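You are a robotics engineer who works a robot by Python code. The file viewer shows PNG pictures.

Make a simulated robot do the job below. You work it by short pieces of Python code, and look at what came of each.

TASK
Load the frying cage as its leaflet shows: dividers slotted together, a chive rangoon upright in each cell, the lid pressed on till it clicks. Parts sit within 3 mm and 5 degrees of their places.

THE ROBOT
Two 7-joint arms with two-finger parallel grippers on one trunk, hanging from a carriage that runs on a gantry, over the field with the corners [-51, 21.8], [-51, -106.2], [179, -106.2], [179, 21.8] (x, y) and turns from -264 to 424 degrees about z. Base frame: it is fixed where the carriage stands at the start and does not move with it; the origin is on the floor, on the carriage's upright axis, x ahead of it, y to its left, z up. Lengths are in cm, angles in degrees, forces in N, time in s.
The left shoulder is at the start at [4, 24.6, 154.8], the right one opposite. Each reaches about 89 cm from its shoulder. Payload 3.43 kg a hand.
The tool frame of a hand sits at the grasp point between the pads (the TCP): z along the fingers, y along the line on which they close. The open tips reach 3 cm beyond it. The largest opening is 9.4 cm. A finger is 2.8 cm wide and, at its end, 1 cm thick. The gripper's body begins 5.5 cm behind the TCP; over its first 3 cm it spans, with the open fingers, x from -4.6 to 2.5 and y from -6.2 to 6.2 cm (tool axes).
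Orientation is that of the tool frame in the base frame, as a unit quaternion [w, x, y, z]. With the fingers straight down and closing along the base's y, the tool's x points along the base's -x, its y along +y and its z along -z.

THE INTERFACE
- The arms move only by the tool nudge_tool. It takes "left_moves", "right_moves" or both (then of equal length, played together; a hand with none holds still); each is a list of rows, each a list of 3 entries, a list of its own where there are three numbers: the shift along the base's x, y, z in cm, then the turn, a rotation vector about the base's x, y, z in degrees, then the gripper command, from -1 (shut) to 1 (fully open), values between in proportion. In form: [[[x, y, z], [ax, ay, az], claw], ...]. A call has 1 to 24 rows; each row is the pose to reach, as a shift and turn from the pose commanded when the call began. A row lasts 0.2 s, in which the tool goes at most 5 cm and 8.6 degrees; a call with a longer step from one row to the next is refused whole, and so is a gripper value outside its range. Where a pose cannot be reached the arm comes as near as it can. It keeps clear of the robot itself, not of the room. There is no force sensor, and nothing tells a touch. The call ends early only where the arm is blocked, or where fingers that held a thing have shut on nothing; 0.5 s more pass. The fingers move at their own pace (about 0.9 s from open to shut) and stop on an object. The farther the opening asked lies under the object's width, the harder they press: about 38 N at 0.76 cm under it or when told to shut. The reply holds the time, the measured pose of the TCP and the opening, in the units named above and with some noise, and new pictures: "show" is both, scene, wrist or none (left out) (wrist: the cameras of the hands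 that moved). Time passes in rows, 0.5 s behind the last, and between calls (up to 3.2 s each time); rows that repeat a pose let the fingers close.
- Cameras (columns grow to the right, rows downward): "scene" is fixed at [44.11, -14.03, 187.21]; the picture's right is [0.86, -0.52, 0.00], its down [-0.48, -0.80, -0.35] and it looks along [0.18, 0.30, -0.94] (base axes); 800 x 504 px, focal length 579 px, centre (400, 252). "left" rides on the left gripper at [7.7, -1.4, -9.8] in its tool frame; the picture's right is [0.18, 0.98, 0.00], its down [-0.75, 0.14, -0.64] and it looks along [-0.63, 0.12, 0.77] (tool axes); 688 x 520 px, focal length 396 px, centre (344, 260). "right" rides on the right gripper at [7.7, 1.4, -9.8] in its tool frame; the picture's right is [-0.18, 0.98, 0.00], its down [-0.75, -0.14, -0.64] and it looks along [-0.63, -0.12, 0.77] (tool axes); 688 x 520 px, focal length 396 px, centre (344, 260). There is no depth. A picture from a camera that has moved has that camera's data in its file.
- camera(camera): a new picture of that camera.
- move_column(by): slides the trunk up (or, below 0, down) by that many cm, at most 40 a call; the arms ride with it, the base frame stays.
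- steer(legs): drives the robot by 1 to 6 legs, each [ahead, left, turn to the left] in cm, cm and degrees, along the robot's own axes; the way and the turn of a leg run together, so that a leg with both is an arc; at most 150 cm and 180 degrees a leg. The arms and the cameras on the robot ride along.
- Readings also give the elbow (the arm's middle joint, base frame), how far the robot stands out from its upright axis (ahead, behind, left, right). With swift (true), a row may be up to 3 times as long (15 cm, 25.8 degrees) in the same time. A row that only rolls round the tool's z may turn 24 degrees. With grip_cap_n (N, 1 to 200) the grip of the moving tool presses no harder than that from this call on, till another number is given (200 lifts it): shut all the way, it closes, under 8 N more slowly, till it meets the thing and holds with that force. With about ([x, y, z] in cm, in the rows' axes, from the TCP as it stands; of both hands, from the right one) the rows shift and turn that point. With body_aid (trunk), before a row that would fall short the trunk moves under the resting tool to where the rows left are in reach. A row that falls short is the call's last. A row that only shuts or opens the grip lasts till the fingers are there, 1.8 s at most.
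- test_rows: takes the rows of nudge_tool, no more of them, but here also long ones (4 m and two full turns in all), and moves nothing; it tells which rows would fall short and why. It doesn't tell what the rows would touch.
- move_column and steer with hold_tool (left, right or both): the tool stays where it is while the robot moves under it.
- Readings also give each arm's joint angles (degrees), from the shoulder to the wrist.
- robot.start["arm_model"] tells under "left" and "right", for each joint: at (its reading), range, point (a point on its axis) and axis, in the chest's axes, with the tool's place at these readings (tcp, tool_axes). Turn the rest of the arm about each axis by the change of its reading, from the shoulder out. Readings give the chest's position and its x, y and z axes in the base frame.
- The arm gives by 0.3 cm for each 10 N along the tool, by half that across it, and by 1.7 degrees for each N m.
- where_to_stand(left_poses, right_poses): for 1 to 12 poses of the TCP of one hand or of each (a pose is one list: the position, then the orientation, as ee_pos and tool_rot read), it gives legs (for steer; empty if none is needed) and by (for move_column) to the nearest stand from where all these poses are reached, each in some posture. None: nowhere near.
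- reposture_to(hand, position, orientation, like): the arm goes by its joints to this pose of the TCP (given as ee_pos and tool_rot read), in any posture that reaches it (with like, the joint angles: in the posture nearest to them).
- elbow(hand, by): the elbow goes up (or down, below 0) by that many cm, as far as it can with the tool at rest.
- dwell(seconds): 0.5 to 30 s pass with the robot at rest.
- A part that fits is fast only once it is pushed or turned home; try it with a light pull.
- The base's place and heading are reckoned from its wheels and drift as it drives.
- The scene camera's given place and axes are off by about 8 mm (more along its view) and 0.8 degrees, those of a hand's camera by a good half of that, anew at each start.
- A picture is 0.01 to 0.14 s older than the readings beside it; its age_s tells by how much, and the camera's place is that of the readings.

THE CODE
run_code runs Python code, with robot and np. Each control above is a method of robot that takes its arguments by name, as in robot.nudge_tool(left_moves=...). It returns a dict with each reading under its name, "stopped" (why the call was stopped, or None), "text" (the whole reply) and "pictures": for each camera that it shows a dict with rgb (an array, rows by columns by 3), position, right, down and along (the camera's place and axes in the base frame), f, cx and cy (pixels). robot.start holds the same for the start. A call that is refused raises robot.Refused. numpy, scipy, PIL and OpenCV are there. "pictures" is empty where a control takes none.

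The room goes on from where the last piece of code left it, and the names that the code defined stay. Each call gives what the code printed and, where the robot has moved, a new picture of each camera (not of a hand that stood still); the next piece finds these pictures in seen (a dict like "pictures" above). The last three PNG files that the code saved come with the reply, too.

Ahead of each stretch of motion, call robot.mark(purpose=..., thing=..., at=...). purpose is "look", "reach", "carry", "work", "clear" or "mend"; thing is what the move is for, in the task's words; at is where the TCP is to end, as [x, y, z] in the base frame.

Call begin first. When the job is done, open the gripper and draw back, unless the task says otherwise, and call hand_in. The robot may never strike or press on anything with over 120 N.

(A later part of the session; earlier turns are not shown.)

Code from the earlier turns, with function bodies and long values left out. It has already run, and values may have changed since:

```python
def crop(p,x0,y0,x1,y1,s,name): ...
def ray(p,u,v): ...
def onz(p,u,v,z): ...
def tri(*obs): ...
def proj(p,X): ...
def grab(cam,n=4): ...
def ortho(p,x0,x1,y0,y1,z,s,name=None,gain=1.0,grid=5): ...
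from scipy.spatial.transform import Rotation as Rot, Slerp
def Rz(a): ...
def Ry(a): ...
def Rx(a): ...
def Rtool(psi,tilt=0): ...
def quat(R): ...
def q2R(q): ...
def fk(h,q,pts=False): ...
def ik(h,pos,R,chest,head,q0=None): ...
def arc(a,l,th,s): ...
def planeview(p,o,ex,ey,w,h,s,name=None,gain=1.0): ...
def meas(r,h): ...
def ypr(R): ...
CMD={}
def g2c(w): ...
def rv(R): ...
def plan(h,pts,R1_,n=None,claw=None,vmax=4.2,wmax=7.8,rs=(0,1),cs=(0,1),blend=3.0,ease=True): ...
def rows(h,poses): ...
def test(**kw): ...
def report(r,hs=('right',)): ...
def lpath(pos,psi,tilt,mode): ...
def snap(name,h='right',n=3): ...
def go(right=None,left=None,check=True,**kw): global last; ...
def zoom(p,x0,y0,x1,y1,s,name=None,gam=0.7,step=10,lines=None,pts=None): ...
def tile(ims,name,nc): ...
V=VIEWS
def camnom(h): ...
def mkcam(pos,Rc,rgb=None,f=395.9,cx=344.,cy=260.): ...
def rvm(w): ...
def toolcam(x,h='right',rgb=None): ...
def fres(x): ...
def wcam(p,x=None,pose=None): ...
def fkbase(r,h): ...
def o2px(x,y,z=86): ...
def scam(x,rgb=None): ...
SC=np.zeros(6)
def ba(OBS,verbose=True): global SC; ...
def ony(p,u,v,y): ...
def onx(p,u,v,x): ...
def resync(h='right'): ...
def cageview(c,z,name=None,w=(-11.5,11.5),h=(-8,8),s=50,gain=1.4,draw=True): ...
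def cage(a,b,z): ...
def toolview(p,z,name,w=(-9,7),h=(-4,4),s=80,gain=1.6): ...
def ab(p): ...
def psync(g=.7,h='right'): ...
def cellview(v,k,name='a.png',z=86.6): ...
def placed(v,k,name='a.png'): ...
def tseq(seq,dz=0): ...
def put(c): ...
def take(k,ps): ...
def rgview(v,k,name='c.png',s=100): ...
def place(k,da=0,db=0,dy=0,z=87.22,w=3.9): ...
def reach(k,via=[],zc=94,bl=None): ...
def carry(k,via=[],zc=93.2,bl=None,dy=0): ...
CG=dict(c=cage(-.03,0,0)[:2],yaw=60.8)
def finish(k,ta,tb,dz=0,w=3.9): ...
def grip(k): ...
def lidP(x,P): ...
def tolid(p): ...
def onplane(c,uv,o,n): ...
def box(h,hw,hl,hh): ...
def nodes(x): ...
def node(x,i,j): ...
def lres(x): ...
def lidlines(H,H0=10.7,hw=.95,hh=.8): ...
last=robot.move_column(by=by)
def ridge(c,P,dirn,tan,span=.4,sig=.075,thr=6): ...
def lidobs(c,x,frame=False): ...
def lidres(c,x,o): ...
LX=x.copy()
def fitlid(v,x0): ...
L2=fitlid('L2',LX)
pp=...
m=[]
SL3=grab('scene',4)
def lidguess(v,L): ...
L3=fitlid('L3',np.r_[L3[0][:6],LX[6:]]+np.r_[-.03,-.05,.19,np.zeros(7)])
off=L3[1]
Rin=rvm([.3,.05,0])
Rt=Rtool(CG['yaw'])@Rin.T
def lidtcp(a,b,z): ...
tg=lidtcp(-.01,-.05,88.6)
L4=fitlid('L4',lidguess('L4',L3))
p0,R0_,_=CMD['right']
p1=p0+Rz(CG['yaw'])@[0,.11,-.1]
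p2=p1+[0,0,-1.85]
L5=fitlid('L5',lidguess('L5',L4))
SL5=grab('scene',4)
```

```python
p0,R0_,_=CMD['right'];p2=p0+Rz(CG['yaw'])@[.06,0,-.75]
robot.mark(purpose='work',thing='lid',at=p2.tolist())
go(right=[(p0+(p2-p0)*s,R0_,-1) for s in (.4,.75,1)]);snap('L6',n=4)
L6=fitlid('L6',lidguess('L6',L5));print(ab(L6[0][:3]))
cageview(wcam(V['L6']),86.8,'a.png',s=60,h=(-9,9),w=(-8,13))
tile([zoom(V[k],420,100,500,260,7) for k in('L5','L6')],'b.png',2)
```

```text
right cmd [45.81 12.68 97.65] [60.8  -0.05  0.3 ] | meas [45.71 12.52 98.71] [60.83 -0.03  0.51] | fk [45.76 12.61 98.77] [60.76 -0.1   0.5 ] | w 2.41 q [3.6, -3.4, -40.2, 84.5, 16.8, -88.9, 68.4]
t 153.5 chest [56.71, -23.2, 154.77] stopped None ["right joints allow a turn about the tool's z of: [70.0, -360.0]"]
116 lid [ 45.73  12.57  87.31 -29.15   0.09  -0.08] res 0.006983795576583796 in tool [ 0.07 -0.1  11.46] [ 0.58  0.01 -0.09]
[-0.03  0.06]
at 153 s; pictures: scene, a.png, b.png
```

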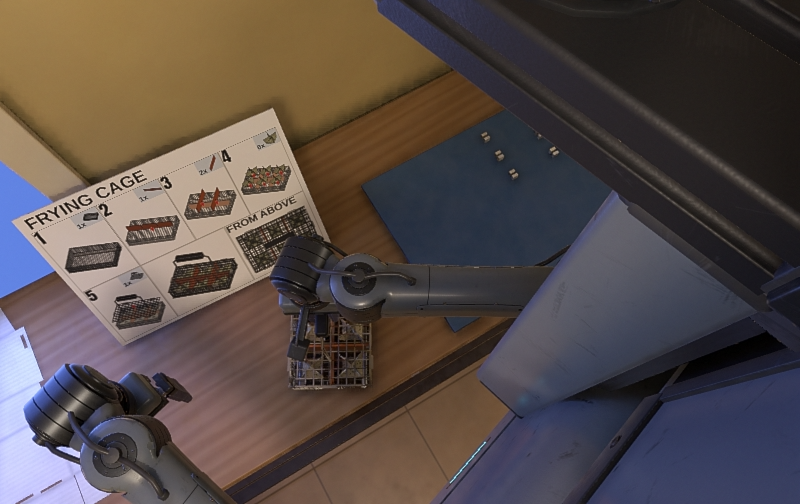

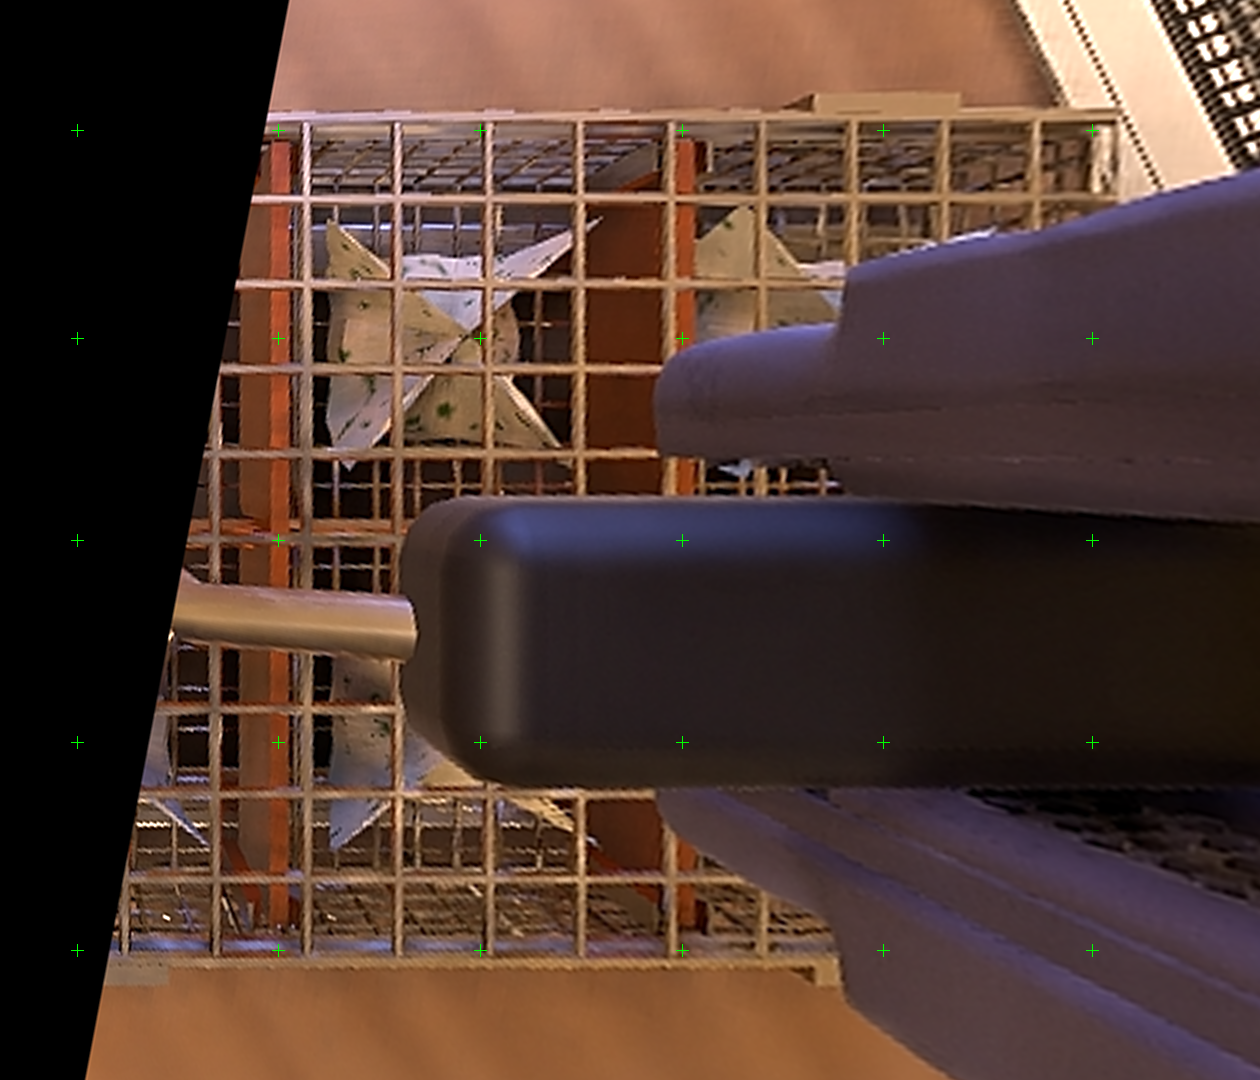

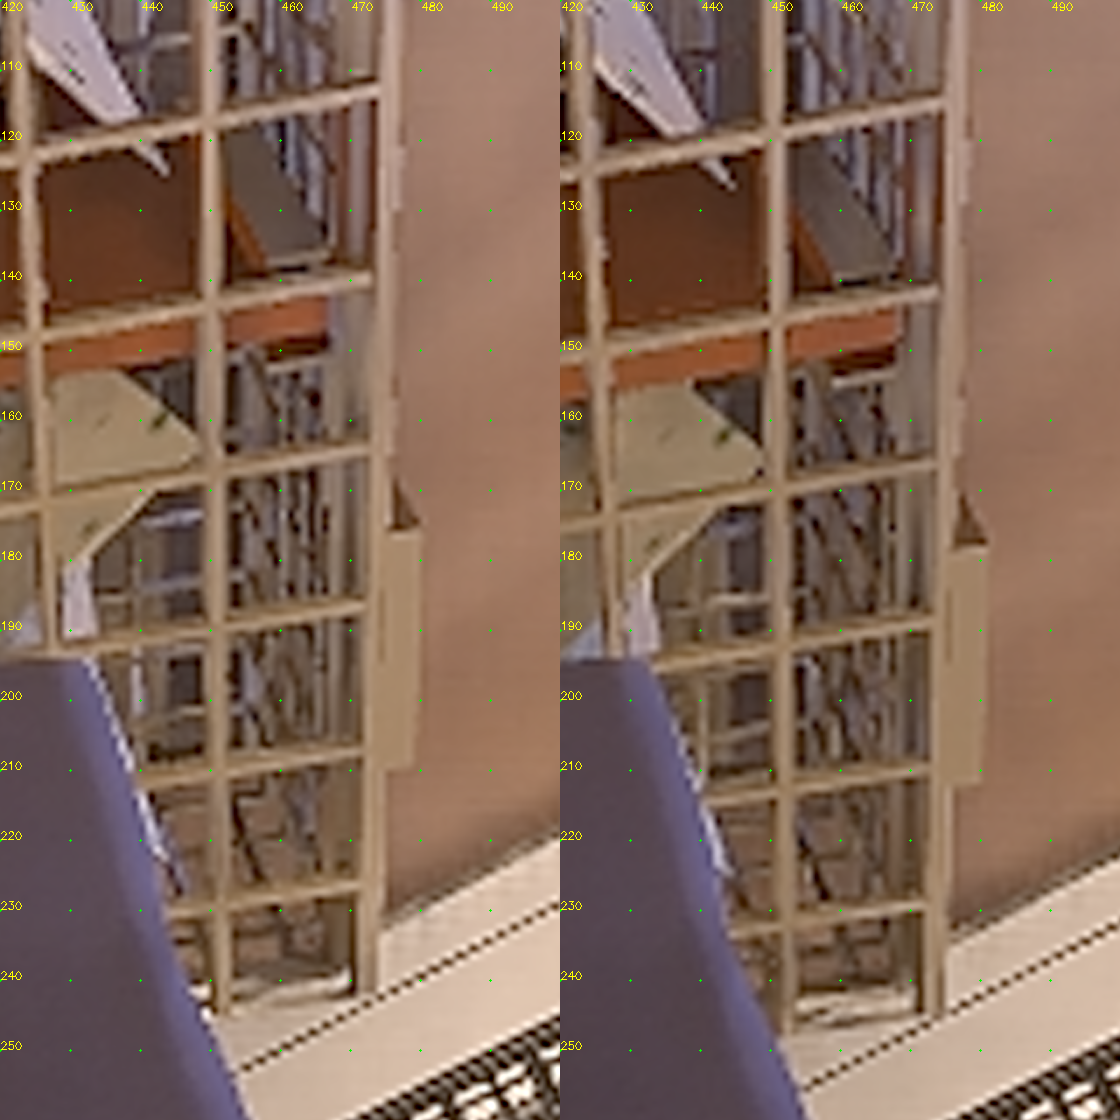

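```python
p0,R0_,_=CMD['right'];p2=np.r_[p0[:2],99.4]
robot.mark(purpose='work',thing='lid',at=p2.tolist())
go(right=[(p0+(p2-p0)*s,R0_,-1) for s in (.3,.6,.75,.9,1)]);snap('L7',n=4)
L7=fitlid('L7',lidguess('L7',L6));print(ab(L7[0][:3]))
SL7=grab('scene',4)
tile([zoom(V[k],350,0,500,260,4.5) for k in('L6','L7')],'b.png',2)
```

```text
right cmd [45.81 12.68 99.4 ] [60.8  -0.05  0.3 ] | meas [46.04 12.56 99.15] [60.93 -0.08  0.35] | fk [46.01 12.67 99.24] [60.93 -0.23  0.4 ] | w 2.41 q [3.6, -2.9, -40.4, 85.6, 16.9, -89.8, 68.3]
t 155.0 chest [56.69, -23.22, 154.76] stopped None ["right joints allow a turn about the tool's z of: [100.0, -360.0]"]
115 lid [ 45.97  12.65  87.79 -28.97   0.16  -0.04] res 0.006490593920603693 in tool [ 0.09 -0.06 11.45] [ 0.44  0.06 -0.11]
[ 0.16 -0.11]
at 155 s; pictures: scene, right, b.png
```

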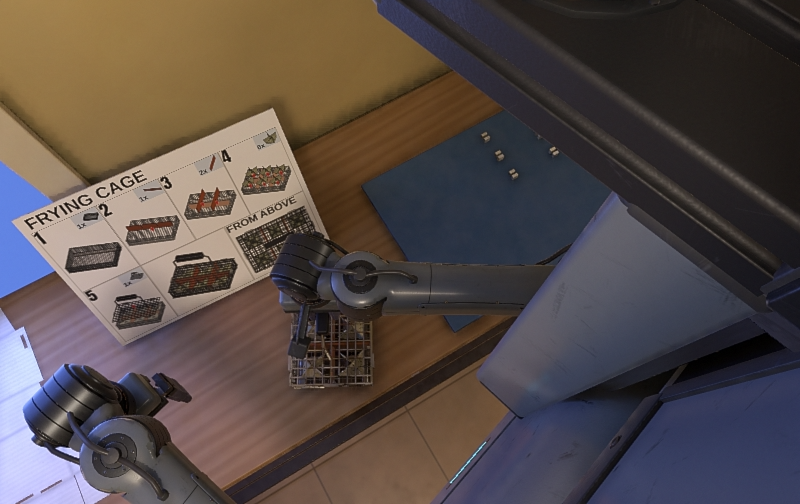

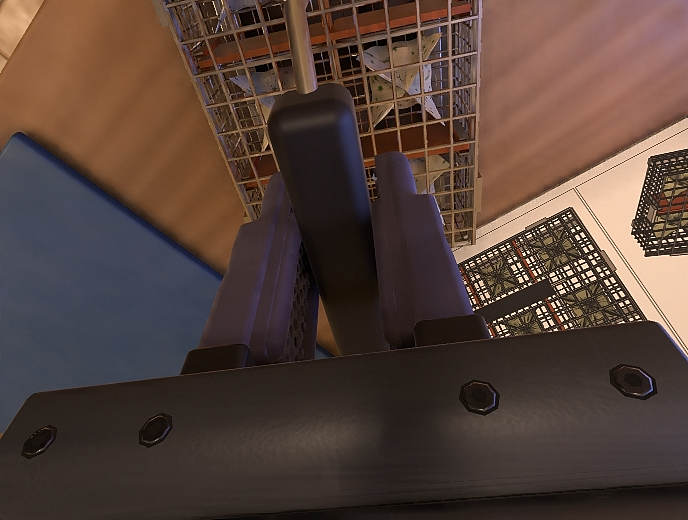

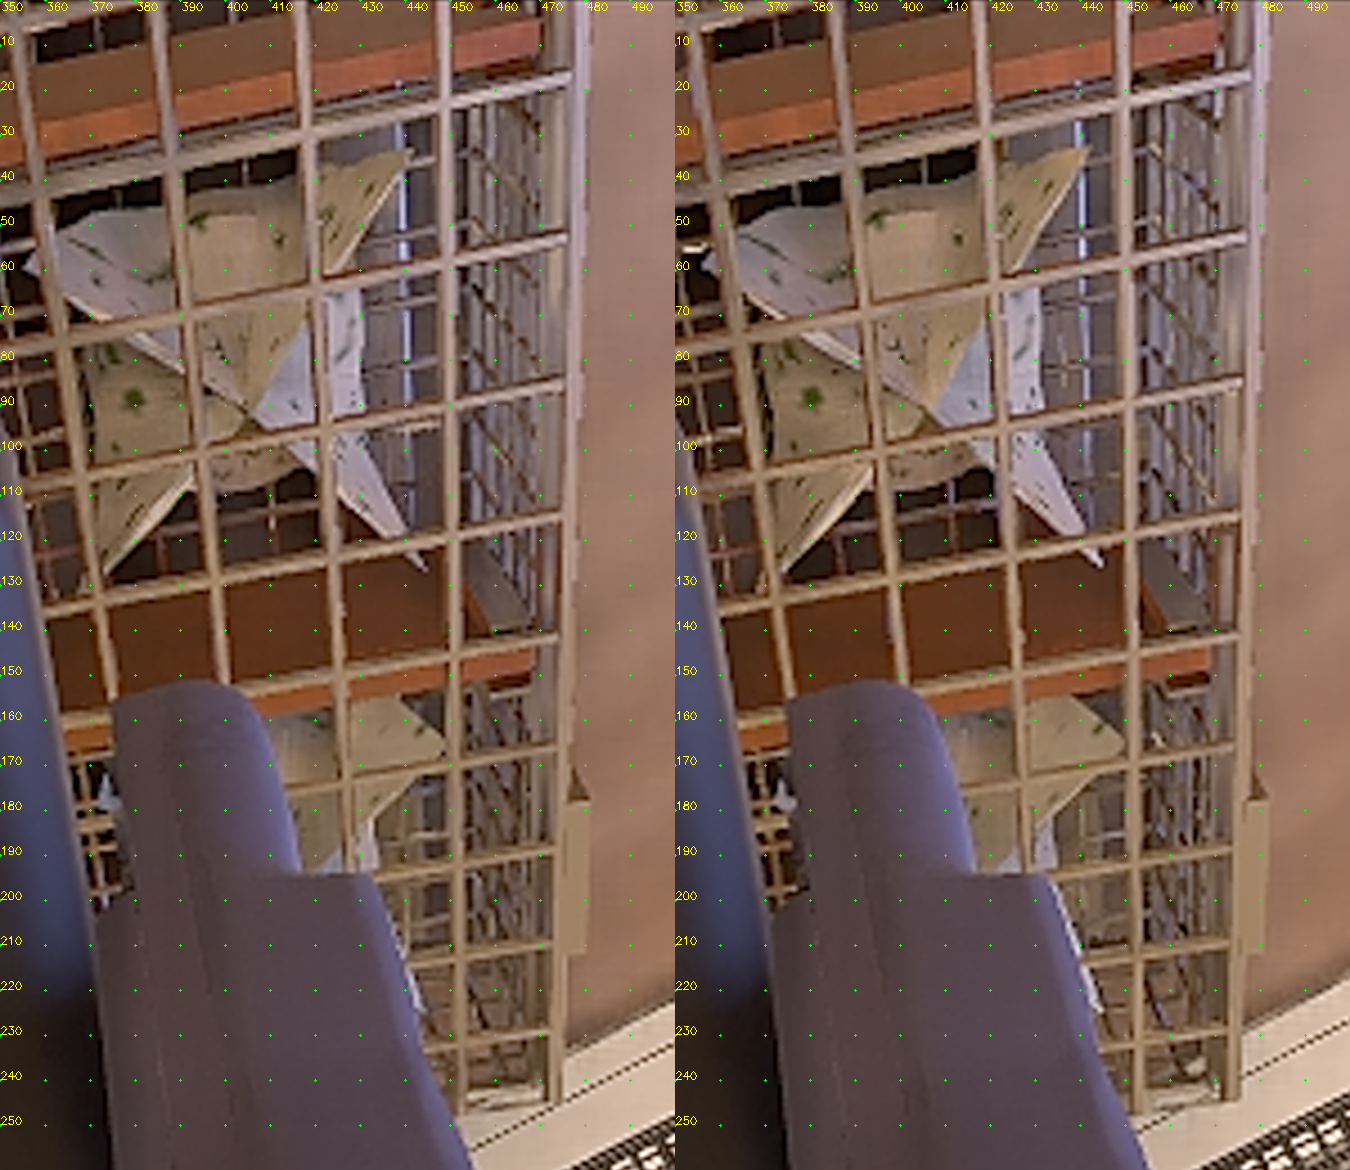

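```python
p0,R0,c0=CMD['right']
pd=np.array([p0[0],p0[1],98.75])
robot.mark(purpose='carry',thing='frying cage with its lid',at=[float(x) for x in pd])
go(right=plan('right',[pd],R0,n=3))
print(fkbase(last,'right'))
snap('down')
try:
    print(fitlid(V['down'],lidguess(V['down'],L7)))
except Exception as e: print('fit',e)
```

```text
right cmd [45.81 12.68 98.75] [60.8  -0.05  0.3 ] | meas [45.96 12.66 98.72] [60.93 -0.08  0.35] | fk [45.95 12.68 98.75] [60.85 -0.21  0.36] | w 2.41 q [3.6, -3.2, -40.2, 84.6, 16.9, -89.0, 68.2]
t 155.8 chest [56.68, -23.22, 154.77] stopped None ["right joints allow a turn about the tool's z of: [90.0, -360.0]"]
(array([45.95, 12.68, 98.75]), array([[-0.49, -0.87, -0.  ],
       [-0.87,  0.49,  0.01],
       [-0.  ,  0.01, -1.  ]]))
fit unhashable type: 'dict'
at 156 s; pictures: scene, right
```

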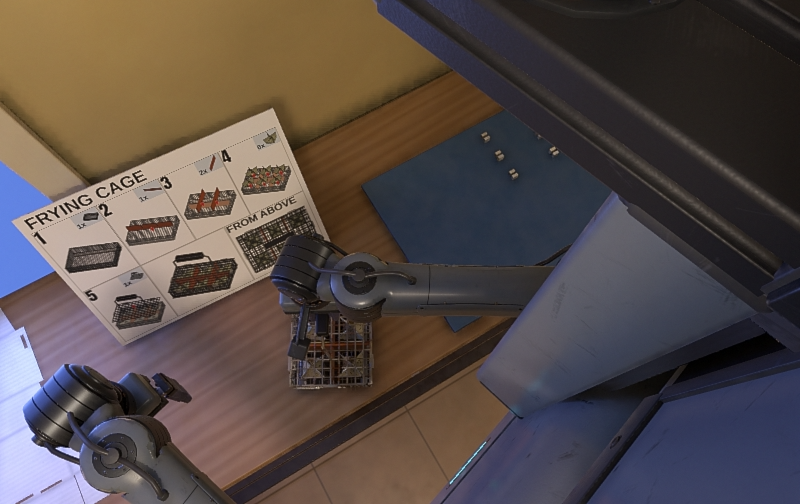

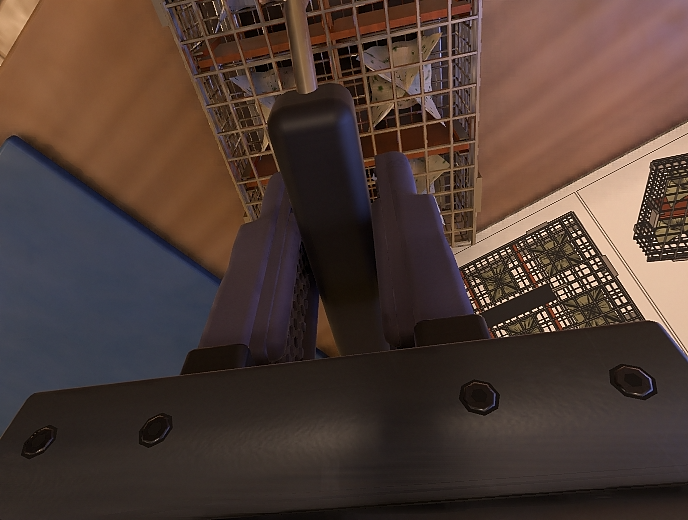

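```python
p0,R0,c0=CMD['right']
co=g2c(6.5)
save=list(CMD['right'])
CMD['right']=[p0,R0,co]
end=np.array([60.0,7.0,109.0])
path=plan('right',[[p0[0],p0[1],108.0],end],R0,blend=3.0)
CMD['right']=save
full=[(np.array(p0),R0,co)]+path
for p,_,c in full: print(np.round(p,1),round(c,2))
t=robot.test_rows(right_moves=rows('right',full))['text'];print(t)
if 'every row is in reach' in t:
    robot.mark(purpose='clear',thing='lid',at=[float(x) for x in end])
    go(right=full)
    img=grab('scene',4)['rgb']
    cageview(scam(SC,img),86.15,'a.png')
```

```text
[45.8 12.7 98.8] 0.38
[45.8 12.7 99.9] 0.38
[ 45.8  12.7 102.6] 0.38
[ 46.   12.6 106.5] 0.38
[ 49.1  11.4 108.2] 0.38
[ 52.8   9.9 108.5] 0.38
[ 56.4   8.4 108.7] 0.38
[ 59.    7.4 108.9] 0.38
[ 60.   7. 109.] 0.38
every row is in reach
right cmd [ 60.   7. 109.] [60.8  -0.05  0.3 ] | meas [ 60.01   6.95 109.02] [60.83 -0.23  0.4 ] | fk [ 60.01   6.99 109.1 ] [60.89 -0.14  0.4 ] | w 6.54 q [-12.8, 15.5, -36.0, 124.2, 17.8, -105.0, 66.1]
t 158.6 chest [56.69, -23.2, 154.78] stopped None ["right joints allow a turn about the tool's z of: [120.0, -60.0]"]
at 159 s; pictures: scene, right, a.png
```

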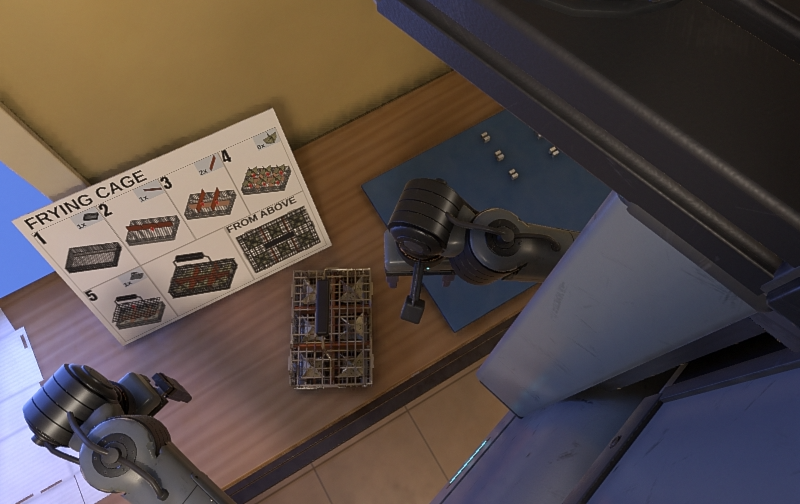

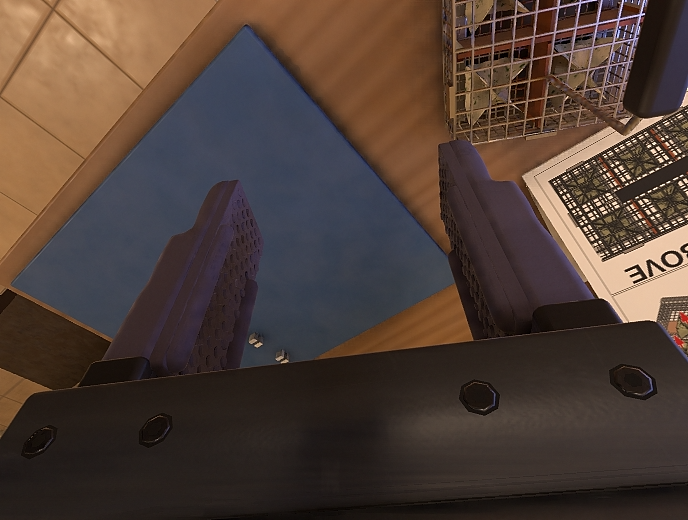

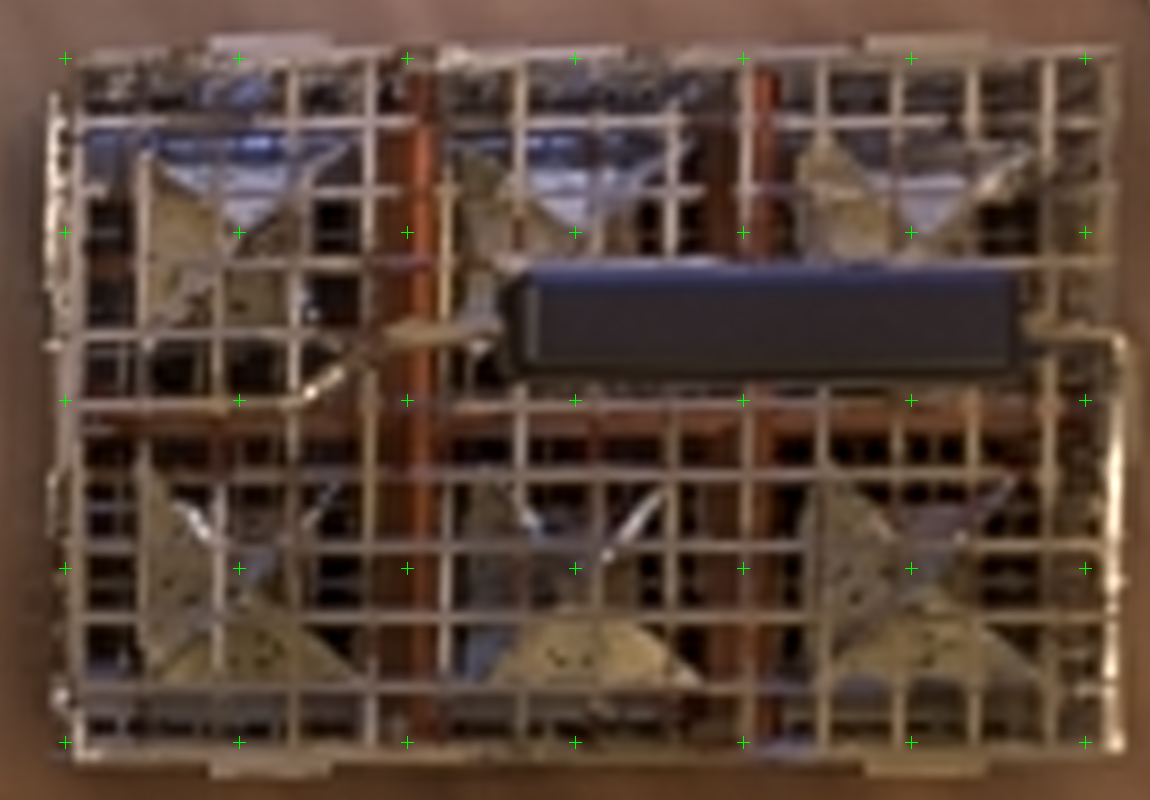

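Request:
hand_in()

```text
Handed in.
```

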